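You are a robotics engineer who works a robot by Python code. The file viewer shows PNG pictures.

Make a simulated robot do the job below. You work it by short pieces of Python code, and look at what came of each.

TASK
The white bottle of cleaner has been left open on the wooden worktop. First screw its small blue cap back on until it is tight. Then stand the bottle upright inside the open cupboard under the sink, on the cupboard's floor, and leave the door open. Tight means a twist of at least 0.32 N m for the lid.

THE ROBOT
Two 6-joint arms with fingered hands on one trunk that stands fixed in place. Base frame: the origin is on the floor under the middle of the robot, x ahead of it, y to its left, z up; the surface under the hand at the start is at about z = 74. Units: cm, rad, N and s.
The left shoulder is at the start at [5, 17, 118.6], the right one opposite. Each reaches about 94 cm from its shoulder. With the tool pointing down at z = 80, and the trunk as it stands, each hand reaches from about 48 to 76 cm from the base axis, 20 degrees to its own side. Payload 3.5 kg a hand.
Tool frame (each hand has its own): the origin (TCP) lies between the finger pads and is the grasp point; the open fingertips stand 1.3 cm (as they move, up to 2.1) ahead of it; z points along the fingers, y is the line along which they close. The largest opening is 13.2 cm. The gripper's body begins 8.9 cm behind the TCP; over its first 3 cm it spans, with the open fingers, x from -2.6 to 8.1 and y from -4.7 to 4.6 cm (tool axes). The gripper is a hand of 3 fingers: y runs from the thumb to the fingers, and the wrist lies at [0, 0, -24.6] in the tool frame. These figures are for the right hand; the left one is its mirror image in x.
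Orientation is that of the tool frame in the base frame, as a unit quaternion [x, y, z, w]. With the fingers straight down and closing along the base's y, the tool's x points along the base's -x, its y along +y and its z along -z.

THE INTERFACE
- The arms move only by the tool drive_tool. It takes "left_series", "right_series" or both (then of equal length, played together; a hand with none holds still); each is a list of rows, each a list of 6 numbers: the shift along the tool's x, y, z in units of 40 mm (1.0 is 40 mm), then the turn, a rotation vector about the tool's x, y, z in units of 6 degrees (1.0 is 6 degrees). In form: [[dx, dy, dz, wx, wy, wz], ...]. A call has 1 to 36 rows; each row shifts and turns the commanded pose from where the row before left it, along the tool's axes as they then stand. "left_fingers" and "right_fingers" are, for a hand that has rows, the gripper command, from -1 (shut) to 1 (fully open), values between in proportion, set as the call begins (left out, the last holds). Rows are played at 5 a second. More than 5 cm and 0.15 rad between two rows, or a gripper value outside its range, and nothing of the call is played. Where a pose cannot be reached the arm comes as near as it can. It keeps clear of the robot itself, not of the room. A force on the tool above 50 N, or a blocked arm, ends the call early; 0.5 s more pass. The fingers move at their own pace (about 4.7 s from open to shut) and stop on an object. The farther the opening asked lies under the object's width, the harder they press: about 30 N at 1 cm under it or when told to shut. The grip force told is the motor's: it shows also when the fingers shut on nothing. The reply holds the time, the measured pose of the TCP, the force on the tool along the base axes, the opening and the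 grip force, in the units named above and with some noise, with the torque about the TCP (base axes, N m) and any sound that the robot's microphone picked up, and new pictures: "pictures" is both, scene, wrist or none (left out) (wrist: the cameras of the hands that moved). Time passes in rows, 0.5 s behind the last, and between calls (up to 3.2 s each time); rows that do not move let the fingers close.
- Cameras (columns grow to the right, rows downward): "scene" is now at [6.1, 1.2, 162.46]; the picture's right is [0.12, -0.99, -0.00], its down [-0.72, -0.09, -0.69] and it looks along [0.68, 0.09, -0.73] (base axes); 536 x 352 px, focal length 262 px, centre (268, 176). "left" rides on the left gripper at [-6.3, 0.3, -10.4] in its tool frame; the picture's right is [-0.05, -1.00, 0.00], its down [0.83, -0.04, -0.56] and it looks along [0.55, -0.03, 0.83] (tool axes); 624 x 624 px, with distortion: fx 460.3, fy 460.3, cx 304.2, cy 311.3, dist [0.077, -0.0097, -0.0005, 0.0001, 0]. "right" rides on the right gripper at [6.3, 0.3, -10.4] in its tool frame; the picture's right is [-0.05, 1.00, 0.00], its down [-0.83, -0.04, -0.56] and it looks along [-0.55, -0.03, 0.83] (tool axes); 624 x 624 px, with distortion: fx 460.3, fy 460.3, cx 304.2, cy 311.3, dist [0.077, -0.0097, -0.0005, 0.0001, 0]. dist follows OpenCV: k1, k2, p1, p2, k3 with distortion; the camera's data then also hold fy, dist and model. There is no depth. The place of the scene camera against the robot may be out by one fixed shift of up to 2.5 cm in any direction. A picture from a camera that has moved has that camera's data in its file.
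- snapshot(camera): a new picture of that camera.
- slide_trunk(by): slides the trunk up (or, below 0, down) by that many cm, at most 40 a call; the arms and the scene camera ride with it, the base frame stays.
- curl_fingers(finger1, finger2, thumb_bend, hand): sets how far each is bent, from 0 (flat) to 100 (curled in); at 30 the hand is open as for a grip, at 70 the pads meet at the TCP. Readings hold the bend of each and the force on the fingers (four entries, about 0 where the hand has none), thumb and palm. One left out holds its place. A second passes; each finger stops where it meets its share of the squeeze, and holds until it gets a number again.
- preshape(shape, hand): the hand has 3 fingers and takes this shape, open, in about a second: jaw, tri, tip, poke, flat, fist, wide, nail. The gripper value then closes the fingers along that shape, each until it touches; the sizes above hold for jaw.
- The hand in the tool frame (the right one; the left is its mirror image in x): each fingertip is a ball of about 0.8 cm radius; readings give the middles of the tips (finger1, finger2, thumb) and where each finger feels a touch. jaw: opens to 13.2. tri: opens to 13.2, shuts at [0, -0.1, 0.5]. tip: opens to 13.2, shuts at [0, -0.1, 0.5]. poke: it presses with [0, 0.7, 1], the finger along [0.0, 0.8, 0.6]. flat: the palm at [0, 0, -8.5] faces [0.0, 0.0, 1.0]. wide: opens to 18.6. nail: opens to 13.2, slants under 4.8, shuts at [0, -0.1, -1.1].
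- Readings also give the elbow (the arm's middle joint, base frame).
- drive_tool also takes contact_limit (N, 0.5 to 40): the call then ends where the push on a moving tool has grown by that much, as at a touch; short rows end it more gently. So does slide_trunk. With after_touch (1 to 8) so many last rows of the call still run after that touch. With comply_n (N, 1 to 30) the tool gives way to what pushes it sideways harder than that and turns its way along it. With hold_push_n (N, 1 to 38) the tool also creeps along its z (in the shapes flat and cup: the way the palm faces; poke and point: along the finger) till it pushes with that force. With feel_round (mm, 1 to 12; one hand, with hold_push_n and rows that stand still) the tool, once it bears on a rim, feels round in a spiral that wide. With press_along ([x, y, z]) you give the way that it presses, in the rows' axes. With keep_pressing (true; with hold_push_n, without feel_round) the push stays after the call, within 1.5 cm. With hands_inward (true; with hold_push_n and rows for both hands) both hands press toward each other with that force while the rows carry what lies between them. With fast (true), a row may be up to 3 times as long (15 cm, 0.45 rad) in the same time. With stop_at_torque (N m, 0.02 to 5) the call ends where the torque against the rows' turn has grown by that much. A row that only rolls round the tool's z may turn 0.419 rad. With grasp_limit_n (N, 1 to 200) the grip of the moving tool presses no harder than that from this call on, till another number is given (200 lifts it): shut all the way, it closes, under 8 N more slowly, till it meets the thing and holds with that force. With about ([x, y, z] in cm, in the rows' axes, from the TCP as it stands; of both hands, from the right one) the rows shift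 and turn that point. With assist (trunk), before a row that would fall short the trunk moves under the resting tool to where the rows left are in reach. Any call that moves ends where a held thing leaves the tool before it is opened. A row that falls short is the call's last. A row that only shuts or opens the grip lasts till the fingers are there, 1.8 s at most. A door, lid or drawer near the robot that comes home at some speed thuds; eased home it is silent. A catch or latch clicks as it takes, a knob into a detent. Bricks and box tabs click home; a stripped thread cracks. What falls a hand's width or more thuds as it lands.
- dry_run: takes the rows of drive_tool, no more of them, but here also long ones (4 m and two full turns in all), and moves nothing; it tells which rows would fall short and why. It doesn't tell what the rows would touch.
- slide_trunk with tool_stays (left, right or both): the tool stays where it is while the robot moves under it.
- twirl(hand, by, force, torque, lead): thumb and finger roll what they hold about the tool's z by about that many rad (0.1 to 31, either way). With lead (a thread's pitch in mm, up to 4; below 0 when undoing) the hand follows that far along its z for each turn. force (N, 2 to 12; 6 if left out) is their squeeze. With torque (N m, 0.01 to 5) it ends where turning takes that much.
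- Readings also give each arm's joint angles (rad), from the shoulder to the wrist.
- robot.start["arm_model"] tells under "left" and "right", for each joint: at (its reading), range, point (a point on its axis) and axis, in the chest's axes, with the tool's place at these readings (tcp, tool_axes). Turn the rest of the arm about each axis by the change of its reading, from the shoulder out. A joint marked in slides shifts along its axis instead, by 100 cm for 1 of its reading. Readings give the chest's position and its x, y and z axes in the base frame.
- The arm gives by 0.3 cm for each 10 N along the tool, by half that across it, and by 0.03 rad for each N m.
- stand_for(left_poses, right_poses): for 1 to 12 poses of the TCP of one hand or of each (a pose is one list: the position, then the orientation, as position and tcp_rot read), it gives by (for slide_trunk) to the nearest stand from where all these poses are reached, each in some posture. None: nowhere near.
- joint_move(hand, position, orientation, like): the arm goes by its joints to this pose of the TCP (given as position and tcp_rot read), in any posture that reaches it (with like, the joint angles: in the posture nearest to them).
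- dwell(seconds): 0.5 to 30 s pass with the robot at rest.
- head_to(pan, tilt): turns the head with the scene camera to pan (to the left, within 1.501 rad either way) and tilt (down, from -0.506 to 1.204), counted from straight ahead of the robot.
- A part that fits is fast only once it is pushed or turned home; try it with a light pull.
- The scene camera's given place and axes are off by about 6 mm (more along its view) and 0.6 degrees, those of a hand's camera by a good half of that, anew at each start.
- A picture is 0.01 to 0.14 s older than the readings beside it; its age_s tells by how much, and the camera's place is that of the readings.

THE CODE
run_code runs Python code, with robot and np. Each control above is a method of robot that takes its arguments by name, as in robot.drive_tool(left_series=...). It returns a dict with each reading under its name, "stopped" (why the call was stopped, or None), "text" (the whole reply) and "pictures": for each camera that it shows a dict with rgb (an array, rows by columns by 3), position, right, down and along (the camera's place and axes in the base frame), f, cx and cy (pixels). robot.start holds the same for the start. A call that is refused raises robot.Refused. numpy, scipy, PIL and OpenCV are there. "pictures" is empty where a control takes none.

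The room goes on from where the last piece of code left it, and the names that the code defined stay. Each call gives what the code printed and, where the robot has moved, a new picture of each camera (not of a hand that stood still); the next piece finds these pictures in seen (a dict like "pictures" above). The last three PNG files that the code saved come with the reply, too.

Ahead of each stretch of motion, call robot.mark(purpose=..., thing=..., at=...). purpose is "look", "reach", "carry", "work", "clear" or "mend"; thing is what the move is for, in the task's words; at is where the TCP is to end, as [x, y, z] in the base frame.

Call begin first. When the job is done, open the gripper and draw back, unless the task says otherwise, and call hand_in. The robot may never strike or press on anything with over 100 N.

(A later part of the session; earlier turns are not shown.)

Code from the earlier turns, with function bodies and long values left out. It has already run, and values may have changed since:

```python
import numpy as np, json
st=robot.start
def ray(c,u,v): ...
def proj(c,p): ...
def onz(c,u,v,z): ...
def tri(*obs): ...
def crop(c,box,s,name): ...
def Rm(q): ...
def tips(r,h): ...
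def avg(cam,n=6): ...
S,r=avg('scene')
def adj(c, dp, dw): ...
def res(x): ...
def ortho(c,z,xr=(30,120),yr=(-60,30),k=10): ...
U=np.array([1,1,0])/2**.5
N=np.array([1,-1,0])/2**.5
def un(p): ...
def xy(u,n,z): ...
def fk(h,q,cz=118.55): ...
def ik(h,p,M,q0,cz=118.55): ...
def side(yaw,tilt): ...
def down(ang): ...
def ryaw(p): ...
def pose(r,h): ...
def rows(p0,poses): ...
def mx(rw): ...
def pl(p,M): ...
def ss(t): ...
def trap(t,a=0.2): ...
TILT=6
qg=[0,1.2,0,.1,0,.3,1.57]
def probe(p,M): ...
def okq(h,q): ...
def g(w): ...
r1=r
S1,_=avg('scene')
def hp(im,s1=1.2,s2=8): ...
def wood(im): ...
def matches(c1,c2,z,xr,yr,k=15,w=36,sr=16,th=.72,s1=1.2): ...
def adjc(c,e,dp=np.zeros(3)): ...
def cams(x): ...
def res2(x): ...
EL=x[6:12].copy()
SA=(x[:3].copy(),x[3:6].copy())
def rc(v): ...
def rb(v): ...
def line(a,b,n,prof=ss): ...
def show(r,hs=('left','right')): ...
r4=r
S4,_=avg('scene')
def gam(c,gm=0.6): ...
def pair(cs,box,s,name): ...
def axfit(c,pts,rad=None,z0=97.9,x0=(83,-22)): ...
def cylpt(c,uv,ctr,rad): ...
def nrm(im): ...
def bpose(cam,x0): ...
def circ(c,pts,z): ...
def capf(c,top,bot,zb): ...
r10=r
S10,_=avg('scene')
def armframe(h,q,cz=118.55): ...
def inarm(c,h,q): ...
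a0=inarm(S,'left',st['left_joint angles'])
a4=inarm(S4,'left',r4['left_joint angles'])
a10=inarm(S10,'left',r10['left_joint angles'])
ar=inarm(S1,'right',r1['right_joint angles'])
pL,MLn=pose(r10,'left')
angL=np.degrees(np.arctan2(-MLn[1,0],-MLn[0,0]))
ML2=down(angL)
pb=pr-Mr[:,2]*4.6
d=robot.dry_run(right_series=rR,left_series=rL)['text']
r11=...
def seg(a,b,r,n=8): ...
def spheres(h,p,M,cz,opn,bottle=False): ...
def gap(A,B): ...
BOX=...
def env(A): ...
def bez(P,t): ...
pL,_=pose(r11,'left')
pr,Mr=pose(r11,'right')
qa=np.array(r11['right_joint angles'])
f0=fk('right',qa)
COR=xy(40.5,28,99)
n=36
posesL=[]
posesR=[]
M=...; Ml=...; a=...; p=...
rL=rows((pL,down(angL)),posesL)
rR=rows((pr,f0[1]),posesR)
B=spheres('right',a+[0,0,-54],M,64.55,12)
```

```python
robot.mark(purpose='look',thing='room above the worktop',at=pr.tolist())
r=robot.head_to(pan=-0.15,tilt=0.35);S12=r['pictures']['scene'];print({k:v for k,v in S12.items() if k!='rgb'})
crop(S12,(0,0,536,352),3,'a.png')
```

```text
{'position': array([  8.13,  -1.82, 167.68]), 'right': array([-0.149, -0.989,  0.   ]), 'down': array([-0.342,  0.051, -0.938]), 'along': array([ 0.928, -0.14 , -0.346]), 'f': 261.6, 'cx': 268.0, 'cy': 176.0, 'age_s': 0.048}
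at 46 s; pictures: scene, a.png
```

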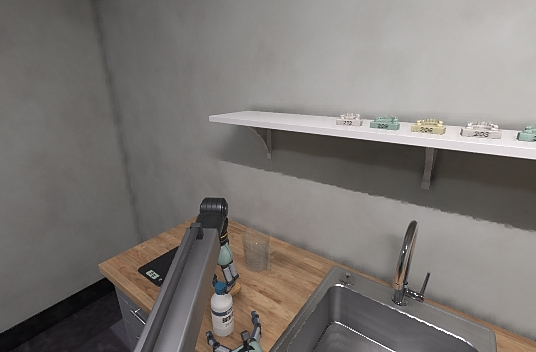

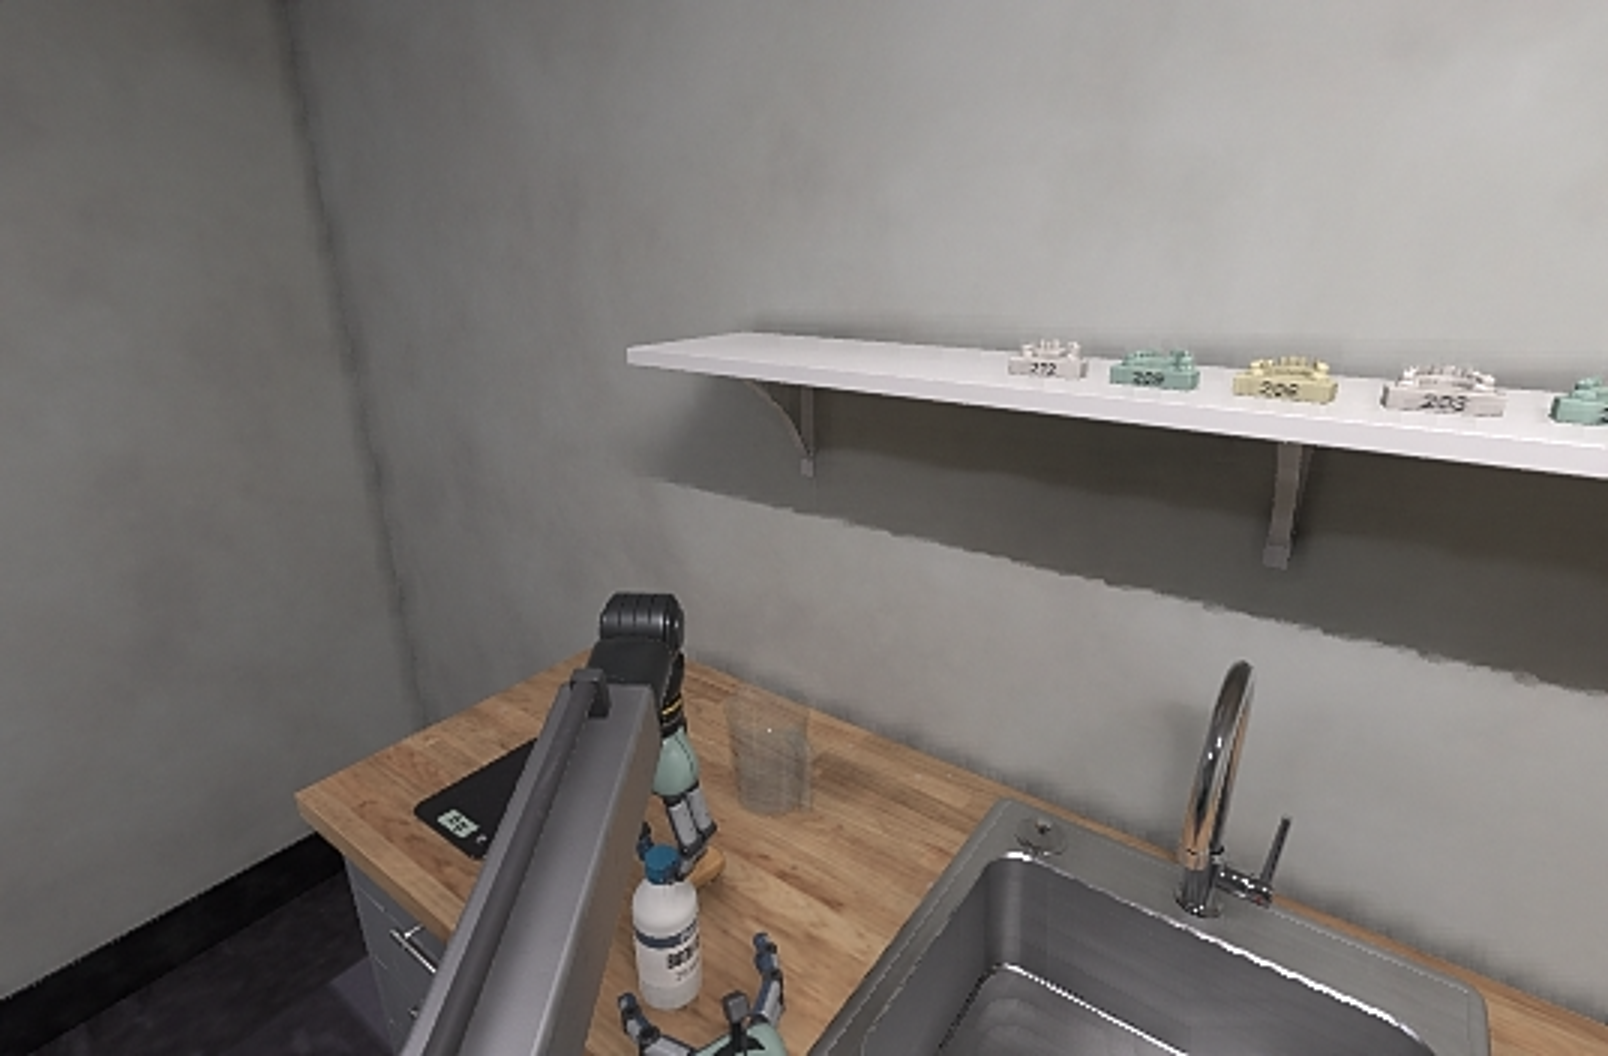

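```python
c=adj(S12,*SA);o,d=ray(c,248,111);zs=(o+d*(101-o@N)/(d@N))[2];print('shelf',zs,un(onz(c,209,116,zs)))
posesR=[];mg=99
for i in range(1,n+1):
    t=i/n
    q=qa.copy();q[0]+=0.17*ss((i-5)/11)-0.245*ss((i-20)/16);q[1]+=(2.375-qa[1])*trap((i-9)/27,.25);q[4]*=1-ss(t);q[6]+=(1.57-qa[6])*ss(t)
    a,M=fk('right',q);a=a+(pr-f0[0])*(1-t);posesR.append((a,M))
    mg=min(mg,gap(spheres('left',*posesL[i-1],118.55,2.3,True),spheres('right',a,M,118.55,12)))
rR=rows((pr,f0[1]),posesR);print(mg,mx(rR))
d=robot.dry_run(right_series=rR,left_series=rL)['text'];print(d)
if 'every row' in d and mg>1.2 and un(onz(c,209,116,zs))[1]>68:
    robot.mark(purpose='carry',thing='white bottle of cleaner',at=COR.tolist())
    robot.head_to(pan=0.05,tilt=0.9)
    r=robot.drive_tool(right_series=rR,left_series=rL);show(r);r13=r
```

```text
shelf 152.59900808971372 [ 86.475  78.536 152.599]
1.2120481201110582 (np.float64(4.243697156111748), np.float64(0.06494754930479732))
every row is in reach
left fingertips at the last pose, as now bent (base frame): [[46.2, 8.7, 98.5], [48.1, 7.2, 98.6], [49.8, 10.5, 98.6]]
right fingertips at the last pose, as now bent (base frame): [[44.8, -9.6, 172.5], [46.8, -8.8, 171.5], [40.9, 3.5, 171.9]]
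t 55.2 stopped: None
  left_position: [48.46, 9.12, 99.01]
  left_tcp_rot: [0.922, -0.388, 0.001, 0.002]
  left_force: [-0.2, 1.0, -2.1]
  left_torque: [0.0, 0.02, 0.0]
  left_grip_width: 2.25
  left_grip_force: 30.5
  left_bend: [64.0, 65.0, 63.0]
  left_finger forces: [19.1, 12.7, 0.1, 0.0, 27.9, 0.0]
  left_fingertips: [[-1.21, 1.96, 0.5], [1.24, 1.59, 0.41], [-0.01, -2.02, 0.34]]
  left_touch: [[-0.9, 1.51, 0.38], [0.82, 1.15, 0.41], [-0.08, -1.43, 0.37]]
  left_joint angles: [-0.176, 1.686, 0.0, 0.024, 0.003, -1.688, -2.192]
  right_position: [43.02, -3.03, 171.63]
  right_tcp_rot: [0.228, 0.041, 0.957, -0.177]
  right_force: [0.0, -0.2, 0.3]
  right_torque: [-0.02, -0.02, 0.03]
  right_grip_width: 12.09
  right_grip_force: 0.1
  right_bend: [34.0, 34.0, 33.0]
  right_finger forces: [0.1, 0.1, 0.0, 0.0, 0.0, 0.0]
  right_fingertips: [[1.18, 6.81, 0.42], [-1.24, 6.73, 0.62], [0.0, -6.87, 0.41]]
  right_joint angles: [-0.349, 2.384, 0.0, 0.009, -0.019, 0.29, 1.606]
  left joints allow a turn about the tool's z of: [0.698, -5.061]
  right joints allow a turn about the tool's z of: [1.396, -4.538]
  trunk travel left (down, up): [-67.1, 3.9]
  chest position: [-0.01, 0.03, 118.55]
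at 55 s; pictures: scene, right, left
```

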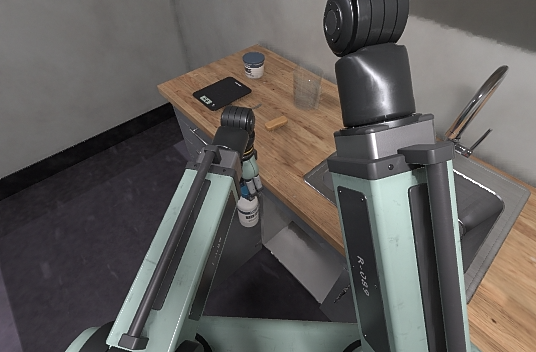

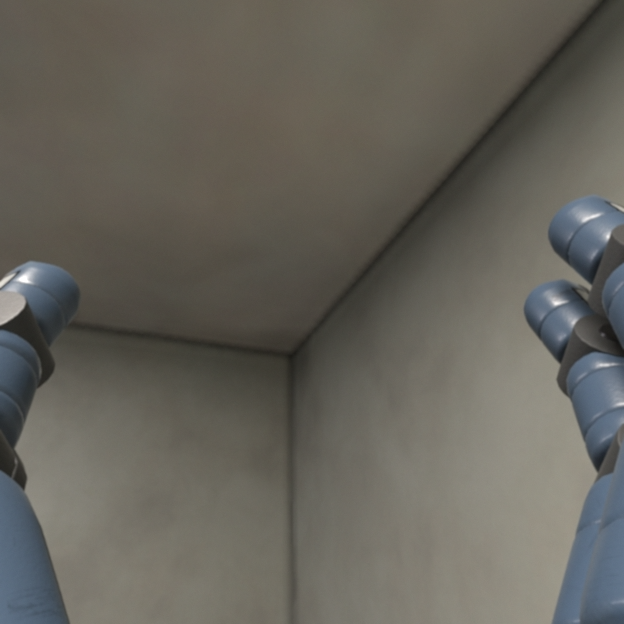

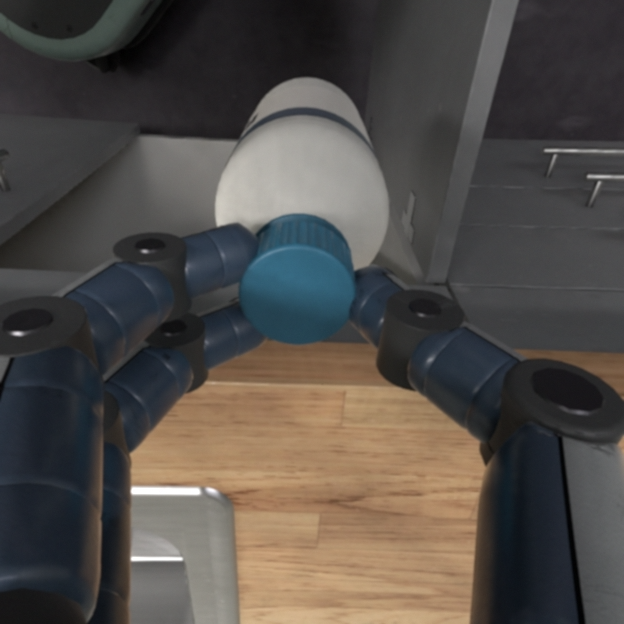

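```python
L13,_=avg('left');c13=adjc(L13,EL);S13,_=avg('scene')
def onn(c,u,v,nn):
    o,d=ray(c,u,v);return un(o+d*(nn-o@N)/(d@N))
e=un(onz(c13,300,385,91.1));dr=un(onz(c13,460,130,72))
print('edge',e,'door',dr,un(onz(c13,492,0,72)),'apron low',onn(c13,40,270,42),'floor',onn(c13,180,138,44),onn(c13,140,136,44))
if e[1]>37 and dr[0]>51:
    robot.mark(purpose='carry',thing='white bottle of cleaner',at=[48.5,9.1,59])
    r=robot.slide_trunk(by=-40);show(r);r14=r
```

```text
edge [40.907 38.019 91.1  ] door [52.687 28.772 72.   ] [52.784 20.83  72.   ] apron low [17.787 42.    72.79 ] floor [17.428 44.    16.403] [ 9.989 44.    16.672]
t 60.8 stopped: None
  left_position: [48.42, 9.2, 59.1]
  left_tcp_rot: [0.922, -0.388, 0.001, 0.002]
  left_force: [-0.6, -0.9, -1.7]
  left_torque: [-0.04, 0.02, 0.0]
  left_grip_width: 2.25
  left_grip_force: 29.8
  left_bend: [64.0, 65.0, 63.0]
  left_finger forces: [19.2, 12.8, 0.0, 0.0, 28.0, 0.0]
  left_fingertips: [[-1.21, 1.96, 0.5], [1.24, 1.59, 0.41], [-0.01, -2.02, 0.34]]
  left_touch: [[-0.92, 1.42, 0.37], [0.8, 1.22, 0.38], [-0.21, -1.39, 0.4]]
  left_joint angles: [-0.176, 1.689, 0.0, 0.024, 0.003, -1.689, -2.192]
  right_position: [43.05, -3.06, 131.72]
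  right_tcp_rot: [0.228, 0.041, 0.957, -0.177]
  right_force: [0.6, -0.4, 1.2]
  right_torque: [0.0, -0.04, -0.01]
  right_grip_width: 12.09
  right_grip_force: 0.2
  right_bend: [34.0, 34.0, 33.0]
  right_finger forces: [0.0, 0.0, 0.0, 0.0, 0.0, 0.0]
  right_fingertips: [[1.18, 6.81, 0.42], [-1.24, 6.73, 0.62], [0.0, -6.87, 0.41]]
  right_joint angles: [-0.347, 2.386, 0.0, 0.009, -0.024, 0.288, 1.611]
  trunk travel left (down, up): [-27.1, 43.9]
  chest position: [0.01, -0.09, 78.43]
at 61 s; pictures: scene, right, left
```

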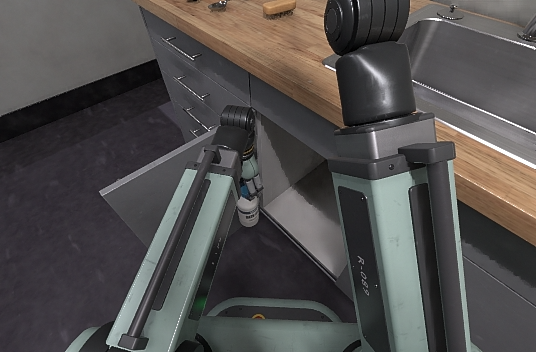

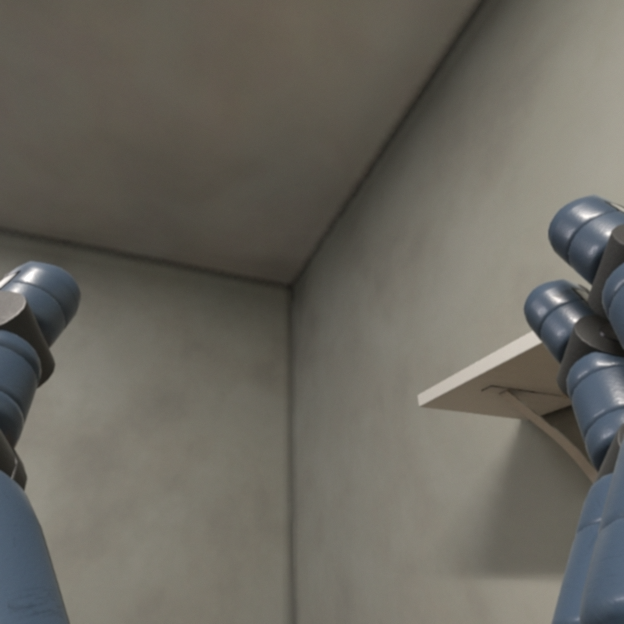

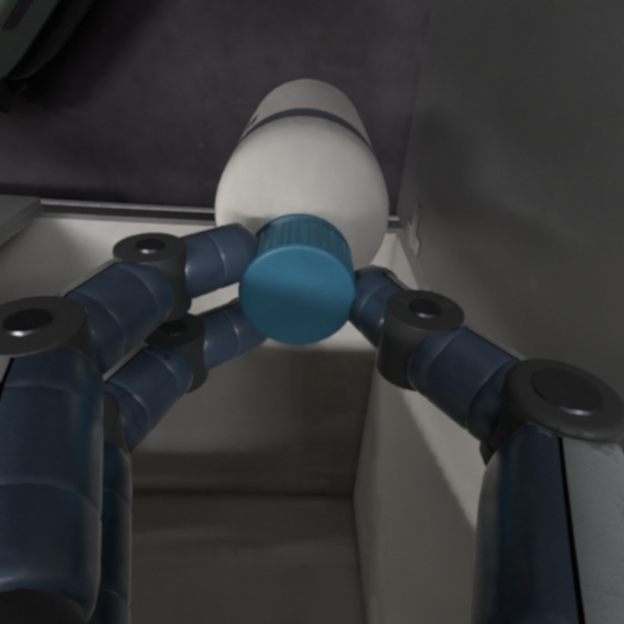

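```python
L14,_=avg('left');c14=adjc(L14,EL);S14,_=avg('scene')
crop(gam(L14),(0,150,460,330),4,'a.png');crop(gam(S14),(190,60,400,352),5,'b.png');crop(gam(L13),(0,100,460,300),4,'c.png')
print(onn(c14,150,219,44),onn(c14,50,216,44))
for z in (14,16,18):print(un(onz(c14,354,497,z)),un(onz(c14,374,365,z)),un(onz(c14,150,219,z)),un(onz(c13,180,138,z)))
```

```text
[22.627 44.    16.142] [11.218 44.    16.74 ]
[ 53.695 101.677  14.   ] [53.502 67.95  14.   ] [21.915 44.923 14.   ] [16.834 44.596 14.   ]
[53.218 98.778 16.   ] [53.032 66.261 16.   ] [22.58  44.061 16.   ] [17.328 44.1   16.   ]
[52.741 95.879 18.   ] [52.562 64.573 18.   ] [23.244 43.2   18.   ] [17.822 43.604 18.   ]
at 61 s; pictures: a.png, b.png, c.png
```

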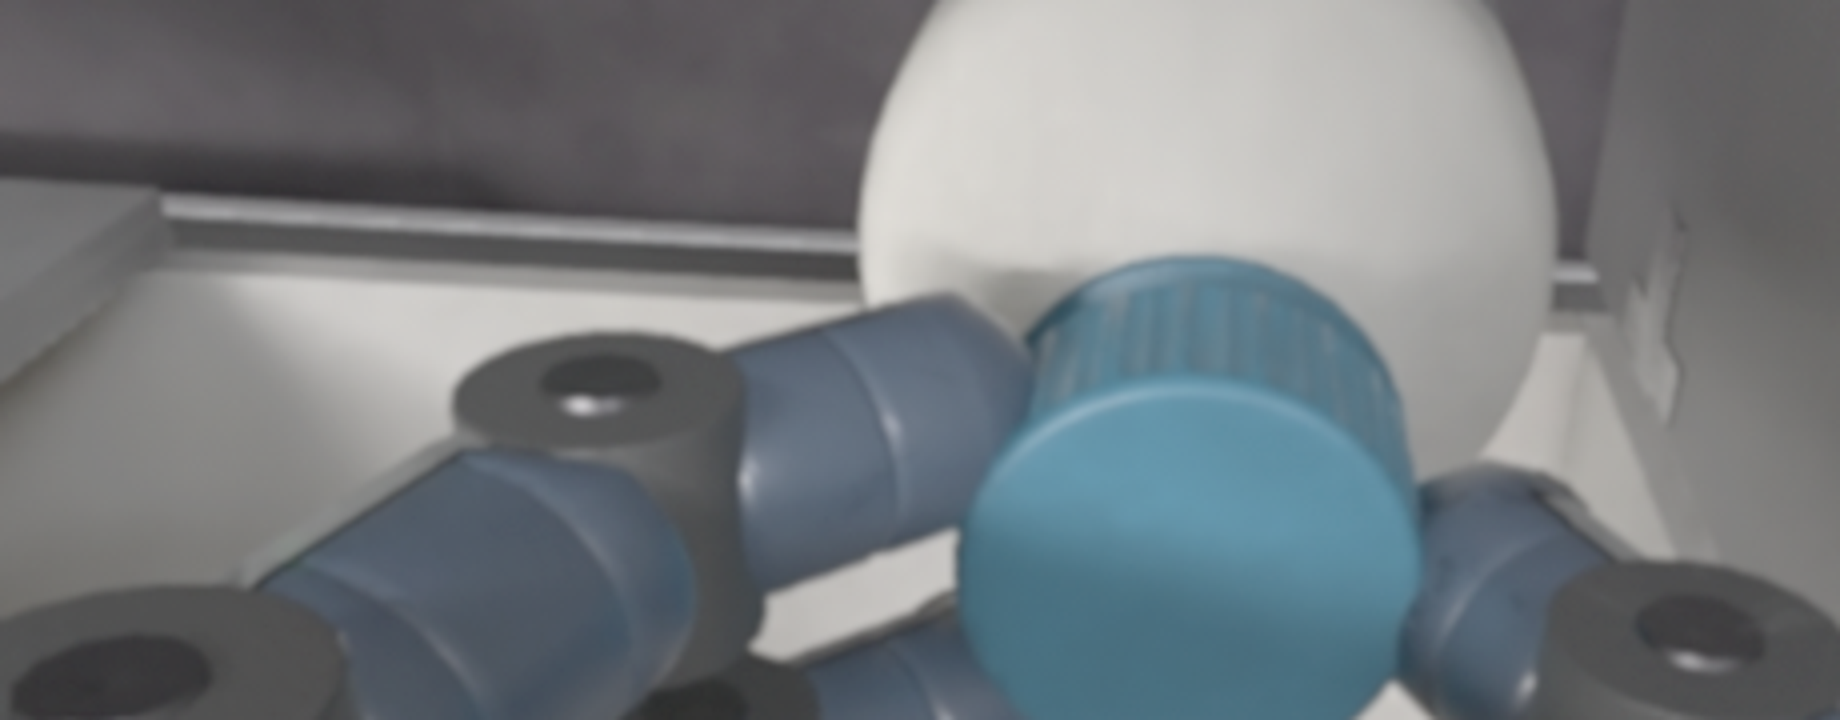

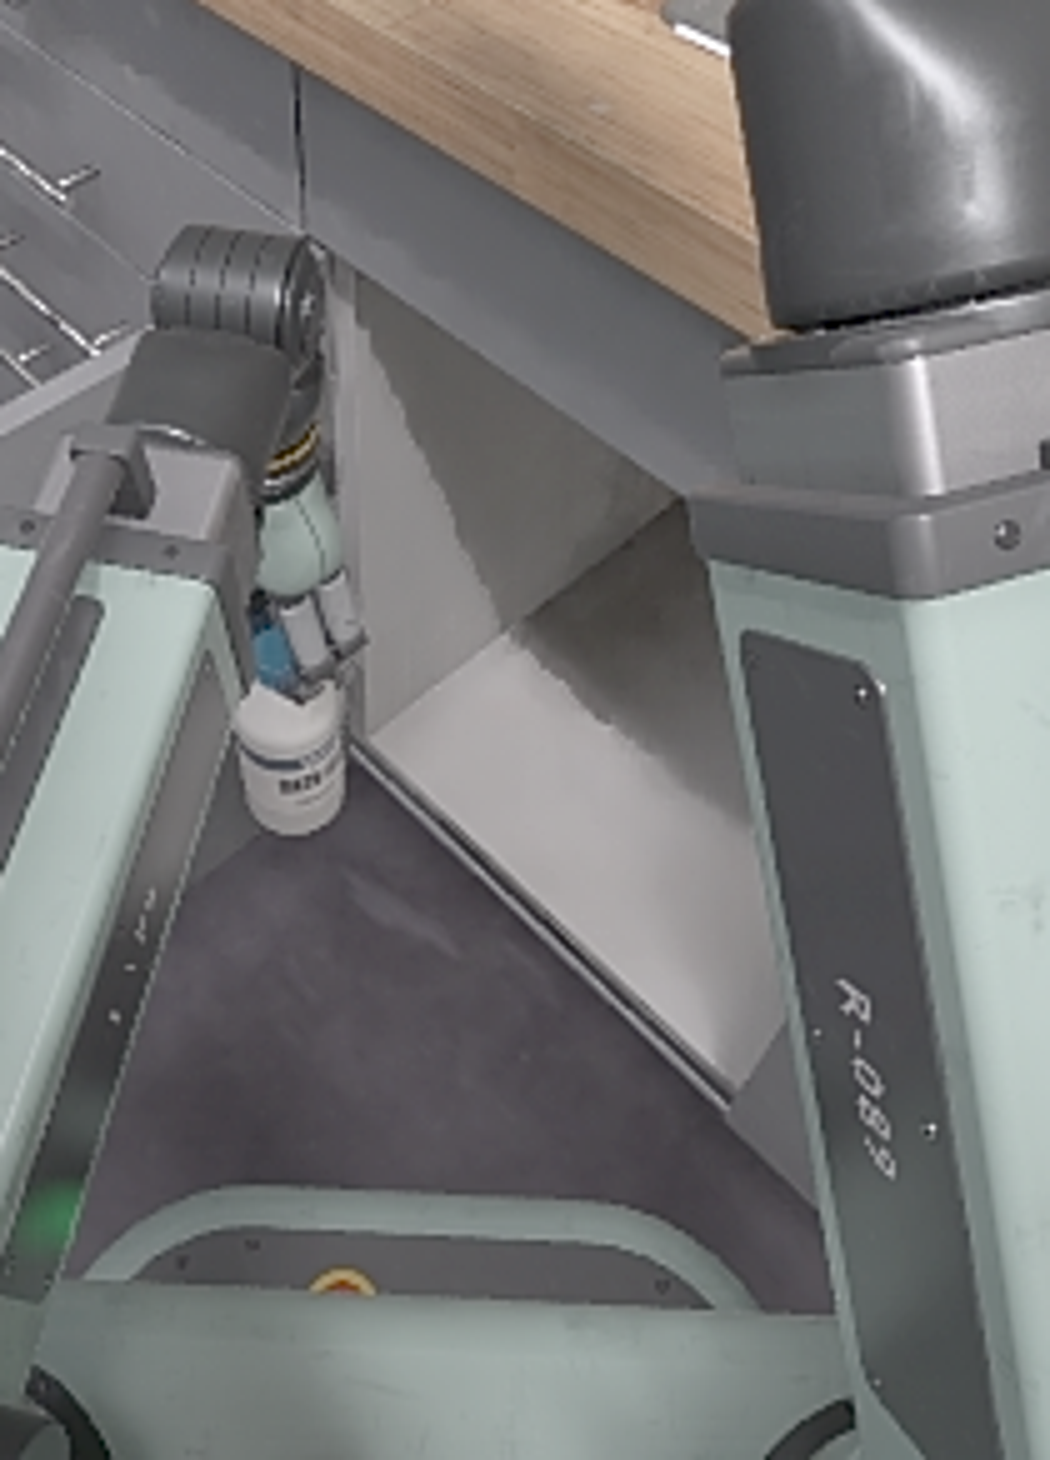

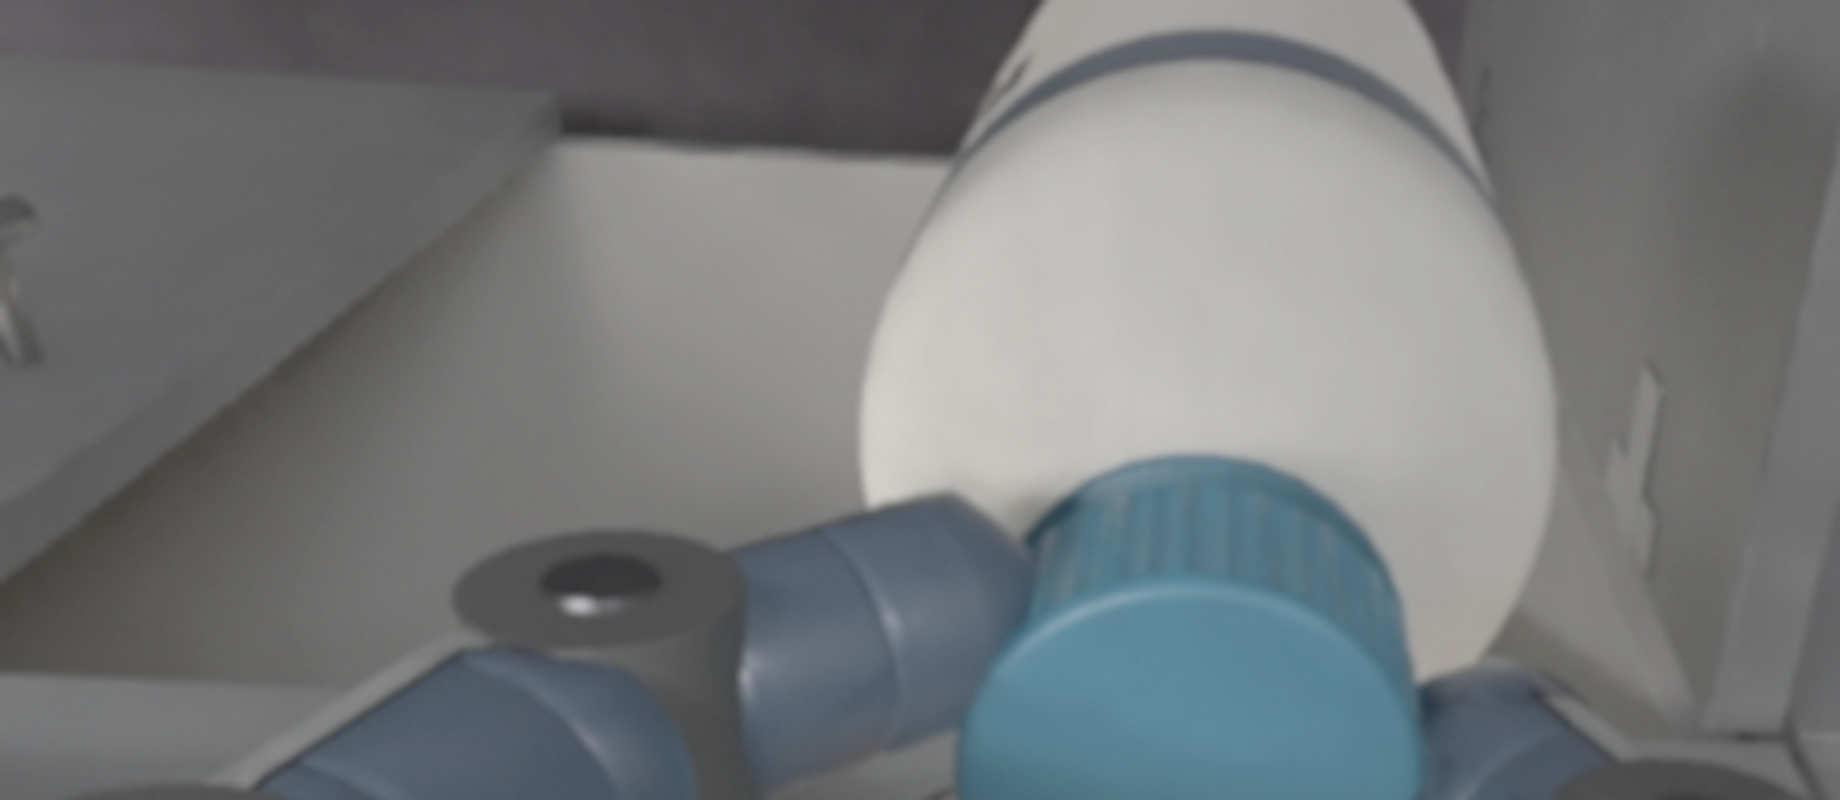

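```python
a,M=pose(r14,'right');eR=env(spheres('right',a-[0,0,15],M,63.4,12));print(eR)
TG=xy(30.5,55,35.0)
if min(eR.values())>4:
    robot.mark(purpose='carry',thing='white bottle of cleaner',at=TG.tolist())
    r=robot.slide_trunk(by=-15);show(r);r15=r
    cz=r['chest position'][2];pL,MLn=pose(r,'left');angL=np.degrees(np.arctan2(-MLn[1,0],-MLn[0,0]));Ml=down(angL)
    B=spheres('right',*pose(r,'right'),cz,12)
    n=20;posesL=[];me=99;mg=99
    for i in range(1,n+1):
        p=bez([pL,xy(34,38,0),TG],float(ss(i/n)));p[2]=pL[2]+(35.8-pL[2])*ss(i/10)-0.8*ss((i-15)/5);posesL.append((p,Ml))
        A=spheres('left',p,Ml,cz,2.3,True);me=min(me,min(env(A).values()));mg=min(mg,gap(A,B))
    rL=rows((pL,Ml),posesL);d=robot.dry_run(left_series=rL+[[0,0,.8,0,0,0]])['text'];print(me,mg,mx(rL),d)
    if r['stopped'] is None and 'every row' in d and me>2.5 and mg>3:
        r=robot.drive_tool(left_series=rL);show(r,('left',));r16=r
```

```text
{'top': 6.5, 'apron': 10.6, 'door': 37.3, 'shut': 15.6, 'side': 31.4, 'tap': 32.4}
t 63.2 stopped: None
  left_position: [48.16, 9.14, 44.11]
  left_tcp_rot: [0.922, -0.388, 0.001, 0.002]
  left_force: [0.0, 0.3, -2.1]
  left_torque: [0.01, -0.01, 0.01]
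  left_grip_width: 2.25
  left_grip_force: 29.9
  left_bend: [64.0, 65.0, 63.0]
  left_finger forces: [19.2, 12.7, 0.0, 0.0, 27.9, 0.0]
  left_fingertips: [[-1.21, 1.96, 0.5], [1.24, 1.59, 0.41], [-0.01, -2.02, 0.34]]
  left_touch: [[-0.92, 1.49, 0.36], [0.82, 1.2, 0.46], [-0.06, -1.4, 0.39]]
  left_joint angles: [-0.176, 1.689, 0.0, 0.024, 0.003, -1.689, -2.192]
  right_position: [43.11, -3.01, 116.72]
  right_tcp_rot: [0.228, 0.042, 0.957, -0.177]
  right_force: [0.1, 0.1, 0.3]
  right_torque: [-0.01, 0.01, -0.02]
  right_grip_width: 12.09
  right_grip_force: 0.1
  right_bend: [34.0, 34.0, 33.0]
  right_finger forces: [0.0, 0.0, 0.1, 0.0, 0.0, 0.0]
  right_fingertips: [[1.18, 6.81, 0.42], [-1.24, 6.73, 0.62], [0.0, -6.87, 0.41]]
  right_joint angles: [-0.347, 2.386, 0.0, 0.009, -0.026, 0.288, 1.613]
  trunk travel left (down, up): [-12.1, 58.9]
  chest position: [0.02, 0.15, 63.39]
3.7 12.55467220394133 (np.float64(2.2232397915741697), np.float64(0.0)) every row is in reach
left fingertips at the last pose, as now bent (base frame): [[58.5, -17.8, 31.2], [60.4, -19.3, 31.3], [62.2, -15.9, 31.3]]
t 67.6 stopped: None
  left_position: [60.61, -17.29, 34.9]
  left_tcp_rot: [0.922, -0.388, 0.0, 0.002]
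  left_force: [1.1, -0.5, -2.4]
  left_torque: [-0.01, -0.02, 0.01]
  left_grip_width: 2.23
  left_grip_force: 30.1
  left_bend: [64.0, 66.0, 63.0]
  left_finger forces: [19.6, 13.0, 0.1, 0.0, 28.3, 0.0]
  left_fingertips: [[-1.21, 1.96, 0.5], [1.24, 1.59, 0.41], [-0.01, -2.02, 0.34]]
  left_touch: [[-0.96, 1.52, 0.39], [0.8, 1.22, 0.39], [-0.07, -1.38, 0.35]]
  left_joint angles: [-0.55, 1.51, 0.0, 0.234, 0.003, -1.51, -1.817]
  left joints allow a turn about the tool's z of: [1.047, -4.712]
  trunk travel left (down, up): [-12.1, 58.9]
  chest position: [0.03, 0.13, 63.39]
at 68 s; pictures: scene, right, left
```

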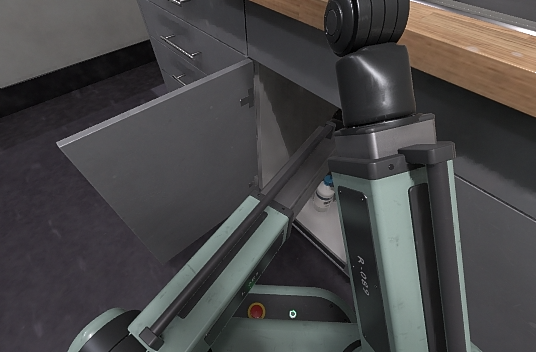

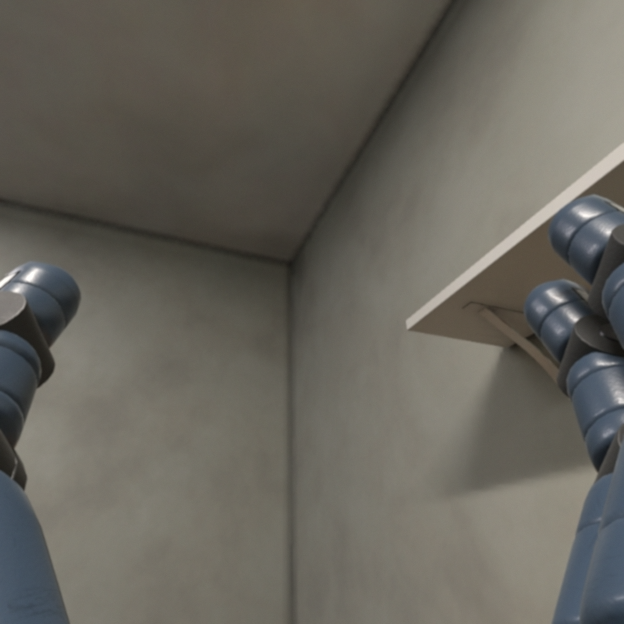

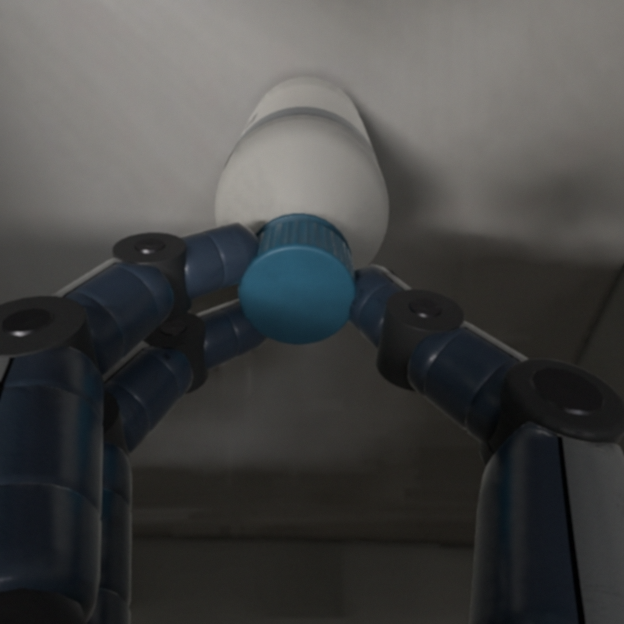

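```python
robot.mark(purpose='carry',thing='white bottle of cleaner',at=[60.6,-17.3,33.3])
r=robot.drive_tool(left_series=[[0,0,.08,0,0,0]]*2+[[0,0,.05,0,0,0]]*12,contact_limit=3.5);show(r,('left',));r17=r
```

```text
t 69.6 stopped: stopped in row 8 (left hand): the force on the tool changed by as much as was asked; the commanded pose now lies on the row's line, as far along as the tool got
  left_position: [60.72, -17.2, 33.72]
  left_tcp_rot: [0.922, -0.388, 0.001, 0.002]
  left_force: [0.3, 0.1, -1.3]
  left_torque: [0.0, -0.02, -0.02]
  left_grip_width: 2.28
  left_grip_force: 30.0
  left_bend: [64.0, 66.0, 63.0]
  left_finger forces: [20.1, 13.5, 0.1, 0.1, 29.2, 0.1]
  left_fingertips: [[-1.21, 1.86, 0.49], [1.24, 1.59, 0.41], [-0.01, -2.02, 0.34]]
  left_touch: [[-0.92, 1.44, 0.41], [0.76, 1.14, 0.37], [-0.11, -1.46, 0.4]]
  left_joint angles: [-0.55, 1.492, 0.0, 0.236, 0.003, -1.492, -1.819]
  left joints allow a turn about the tool's z of: [1.047, -4.712]
  trunk travel left (down, up): [-12.0, 59.0]
  chest position: [0.03, 0.13, 63.38]
  stopped in row 8 (left hand): the force on the tool changed by as much as was asked; the commanded pose now lies on the row's line, as far along as the tool got
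at 70 s; pictures: scene, left
```

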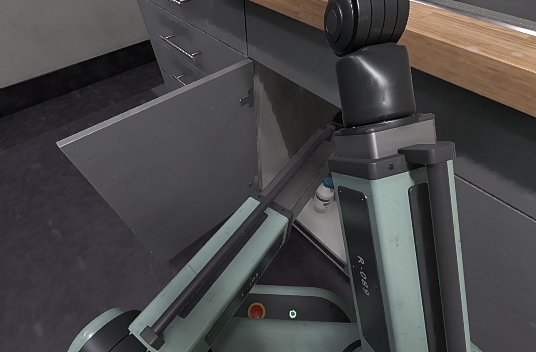

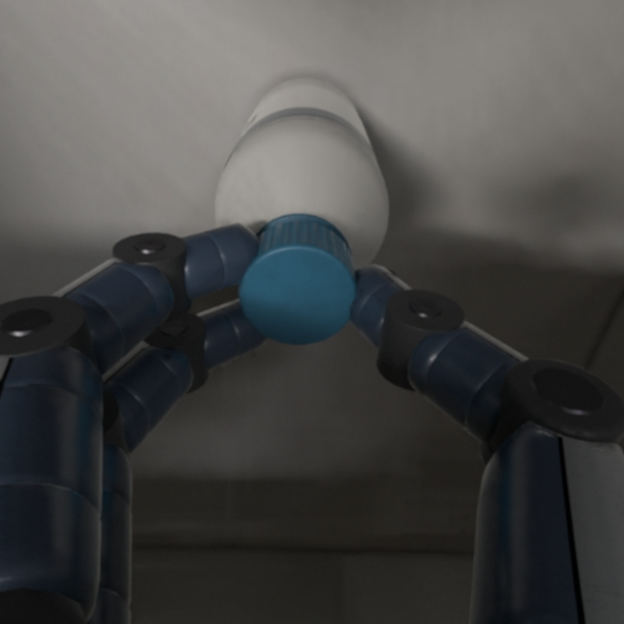

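```python
pL,_=pose(r17,'left');OUT=xy(32,34,35.2);n=22;posesL=[];me=99;mg=99
for i in range(1,n+1):
    p=pL+(OUT-pL)*ss((i-8)/14);p[2]=pL[2]-0.05+(OUT[2]-pL[2])*ss((i-7)/4);posesL.append((p,Ml))
    A=spheres('left',p,Ml,cz,7);me=min(me,min(env(A).values()));mg=min(mg,gap(A,B))
rL=rows((pL,Ml),posesL);d=robot.dry_run(left_series=rL)['text'];print(me,mg,mx(rL),d)
if 'every row' in d and me>2.5:
    robot.mark(purpose='clear',thing='white bottle of cleaner',at=OUT.tolist())
    r=robot.drive_tool(left_series=rL,left_fingers=g(8));show(r,('left',));r18=r
    L18,_=avg('left');S18,_=avg('scene');crop(gam(S18),(240,130,380,290),8,'a.png');crop(gam(L18),(170,220,450,624),3,'b.png')
```

```text
4.0 12.772337570501787 (np.float64(2.248888805499537), np.float64(0.0)) every row is in reach
left fingertips at the last pose, as now bent (base frame): [[44.5, -2.0, 34.7], [46.4, -3.5, 34.7], [48.1, -0.1, 34.7]]
t 75.8 stopped: None
  left_position: [46.53, -1.69, 35.03]
  left_tcp_rot: [0.922, -0.388, 0.001, 0.002]
  left_force: [-0.4, -0.6, 0.1]
  left_torque: [0.0, 0.02, 0.04]
  left_grip_width: 7.84
  left_grip_force: 0.1
  left_bend: [46.0, 46.0, 47.0]
  left_finger forces: [0.0, 0.0, 0.0, 0.0, 0.0, 0.0]
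  left_fingertips: [[-1.14, 4.74, 0.52], [1.26, 4.84, 0.5], [-0.02, -4.91, 0.47]]
  left_joint angles: [-0.417, 1.487, 0.0, 0.037, 0.003, -1.487, -1.951]
  left joints allow a turn about the tool's z of: [1.047, -4.887]
  trunk travel left (down, up): [-12.0, 59.0]
  chest position: [0.01, 0.14, 63.39]
at 76 s; pictures: scene, left, a.png, b.png
```

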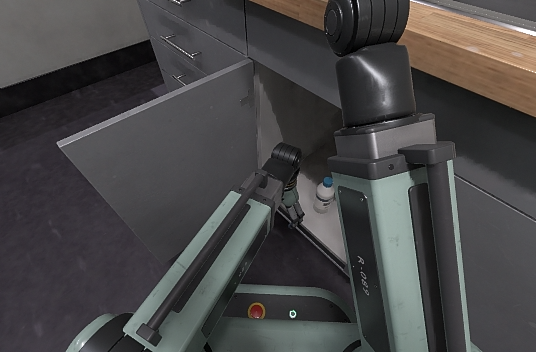

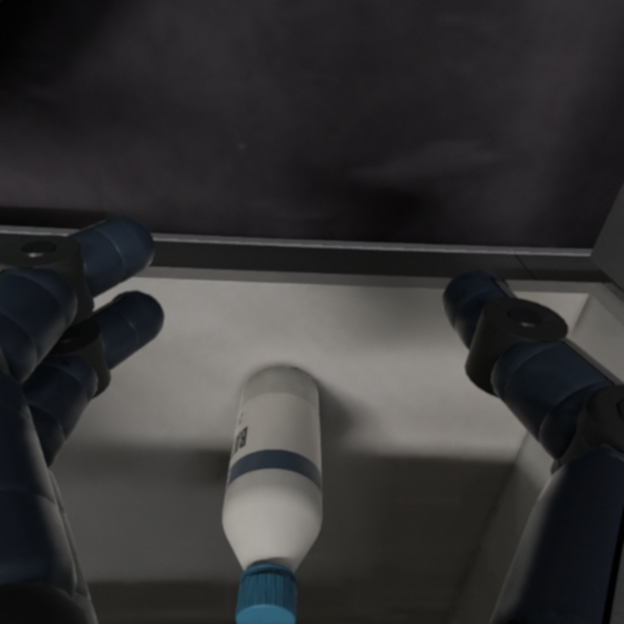

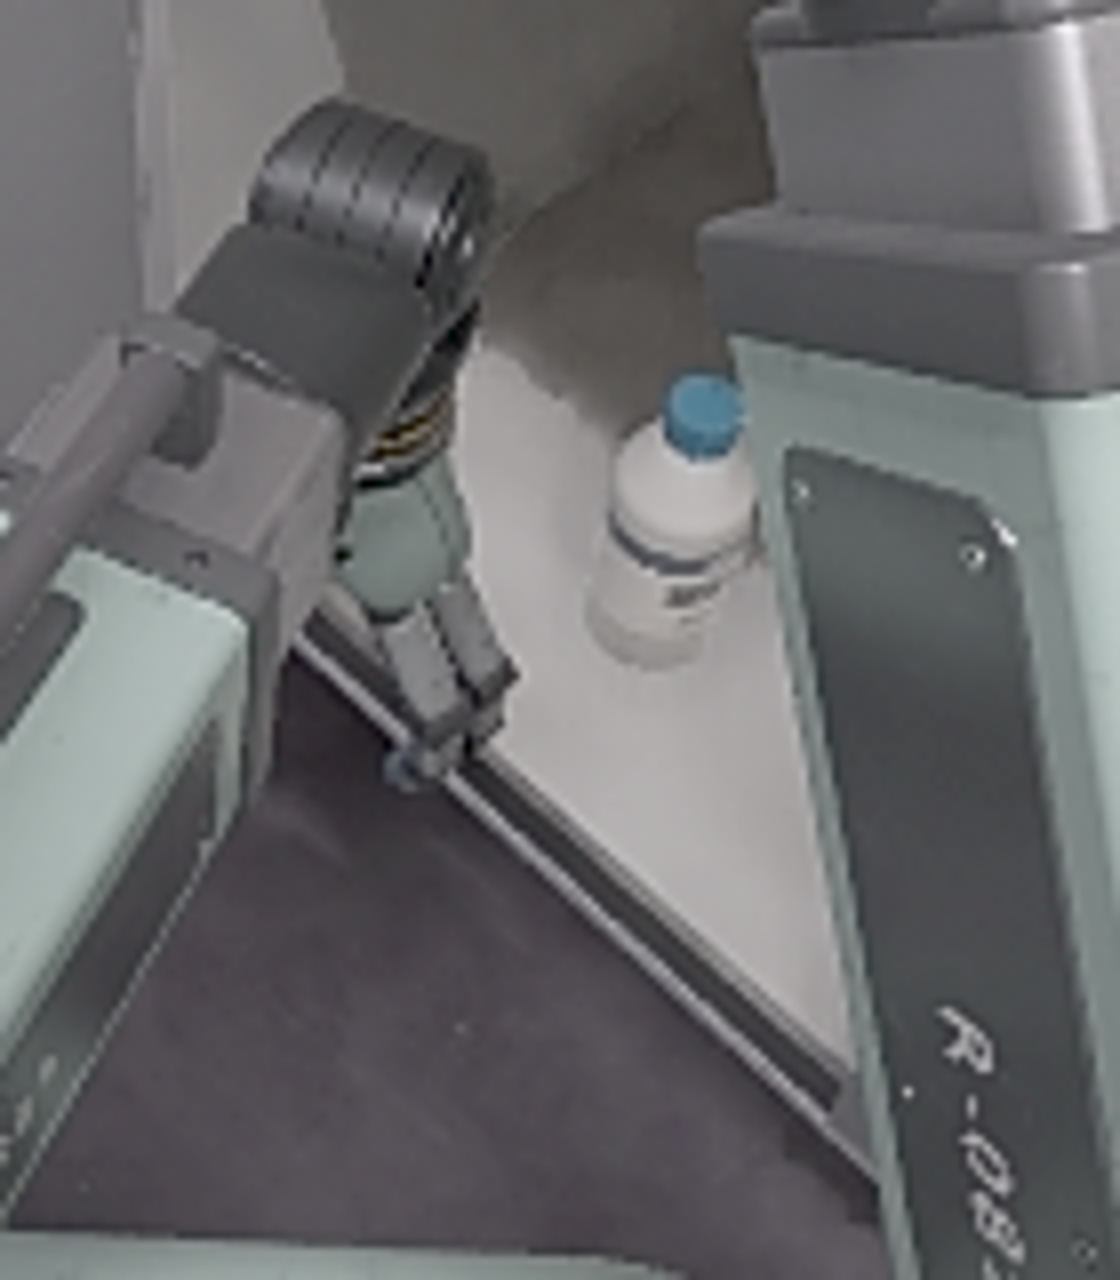

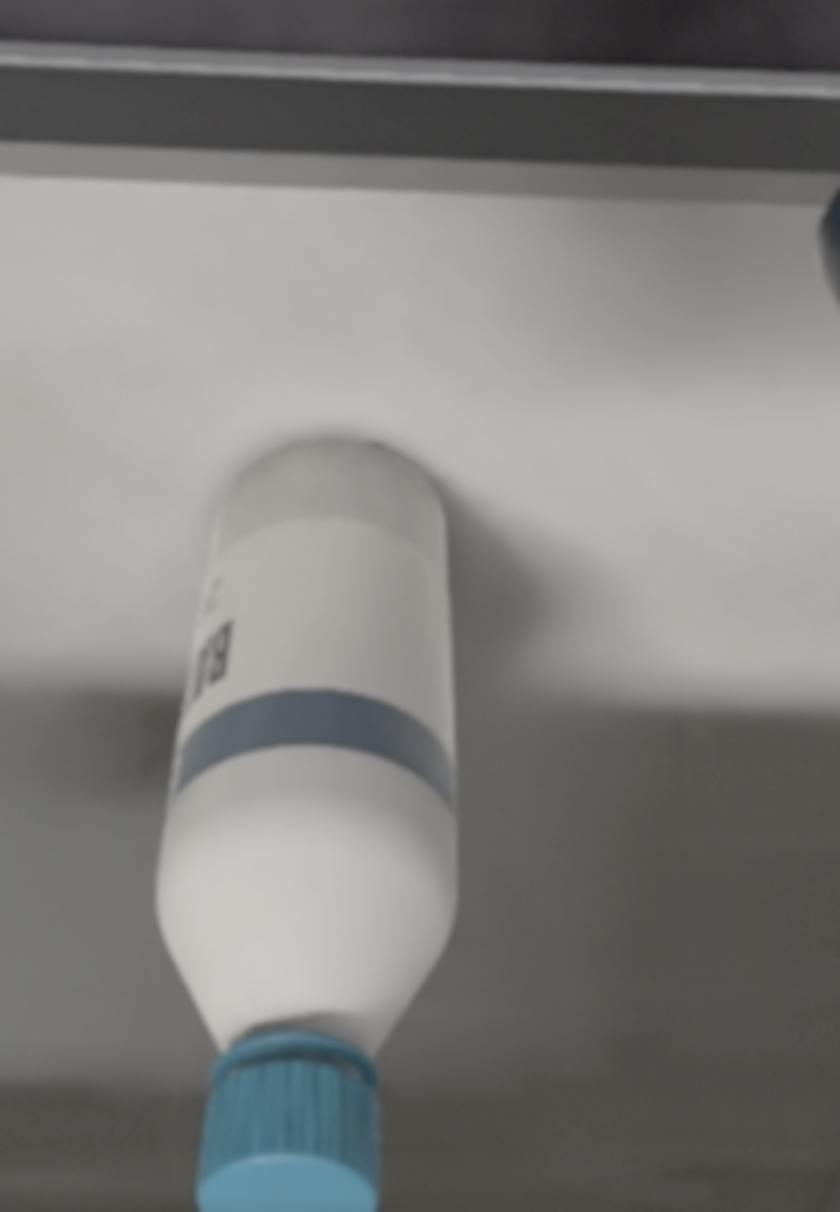

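Request:
hand_in()

```text
Handed in.
```

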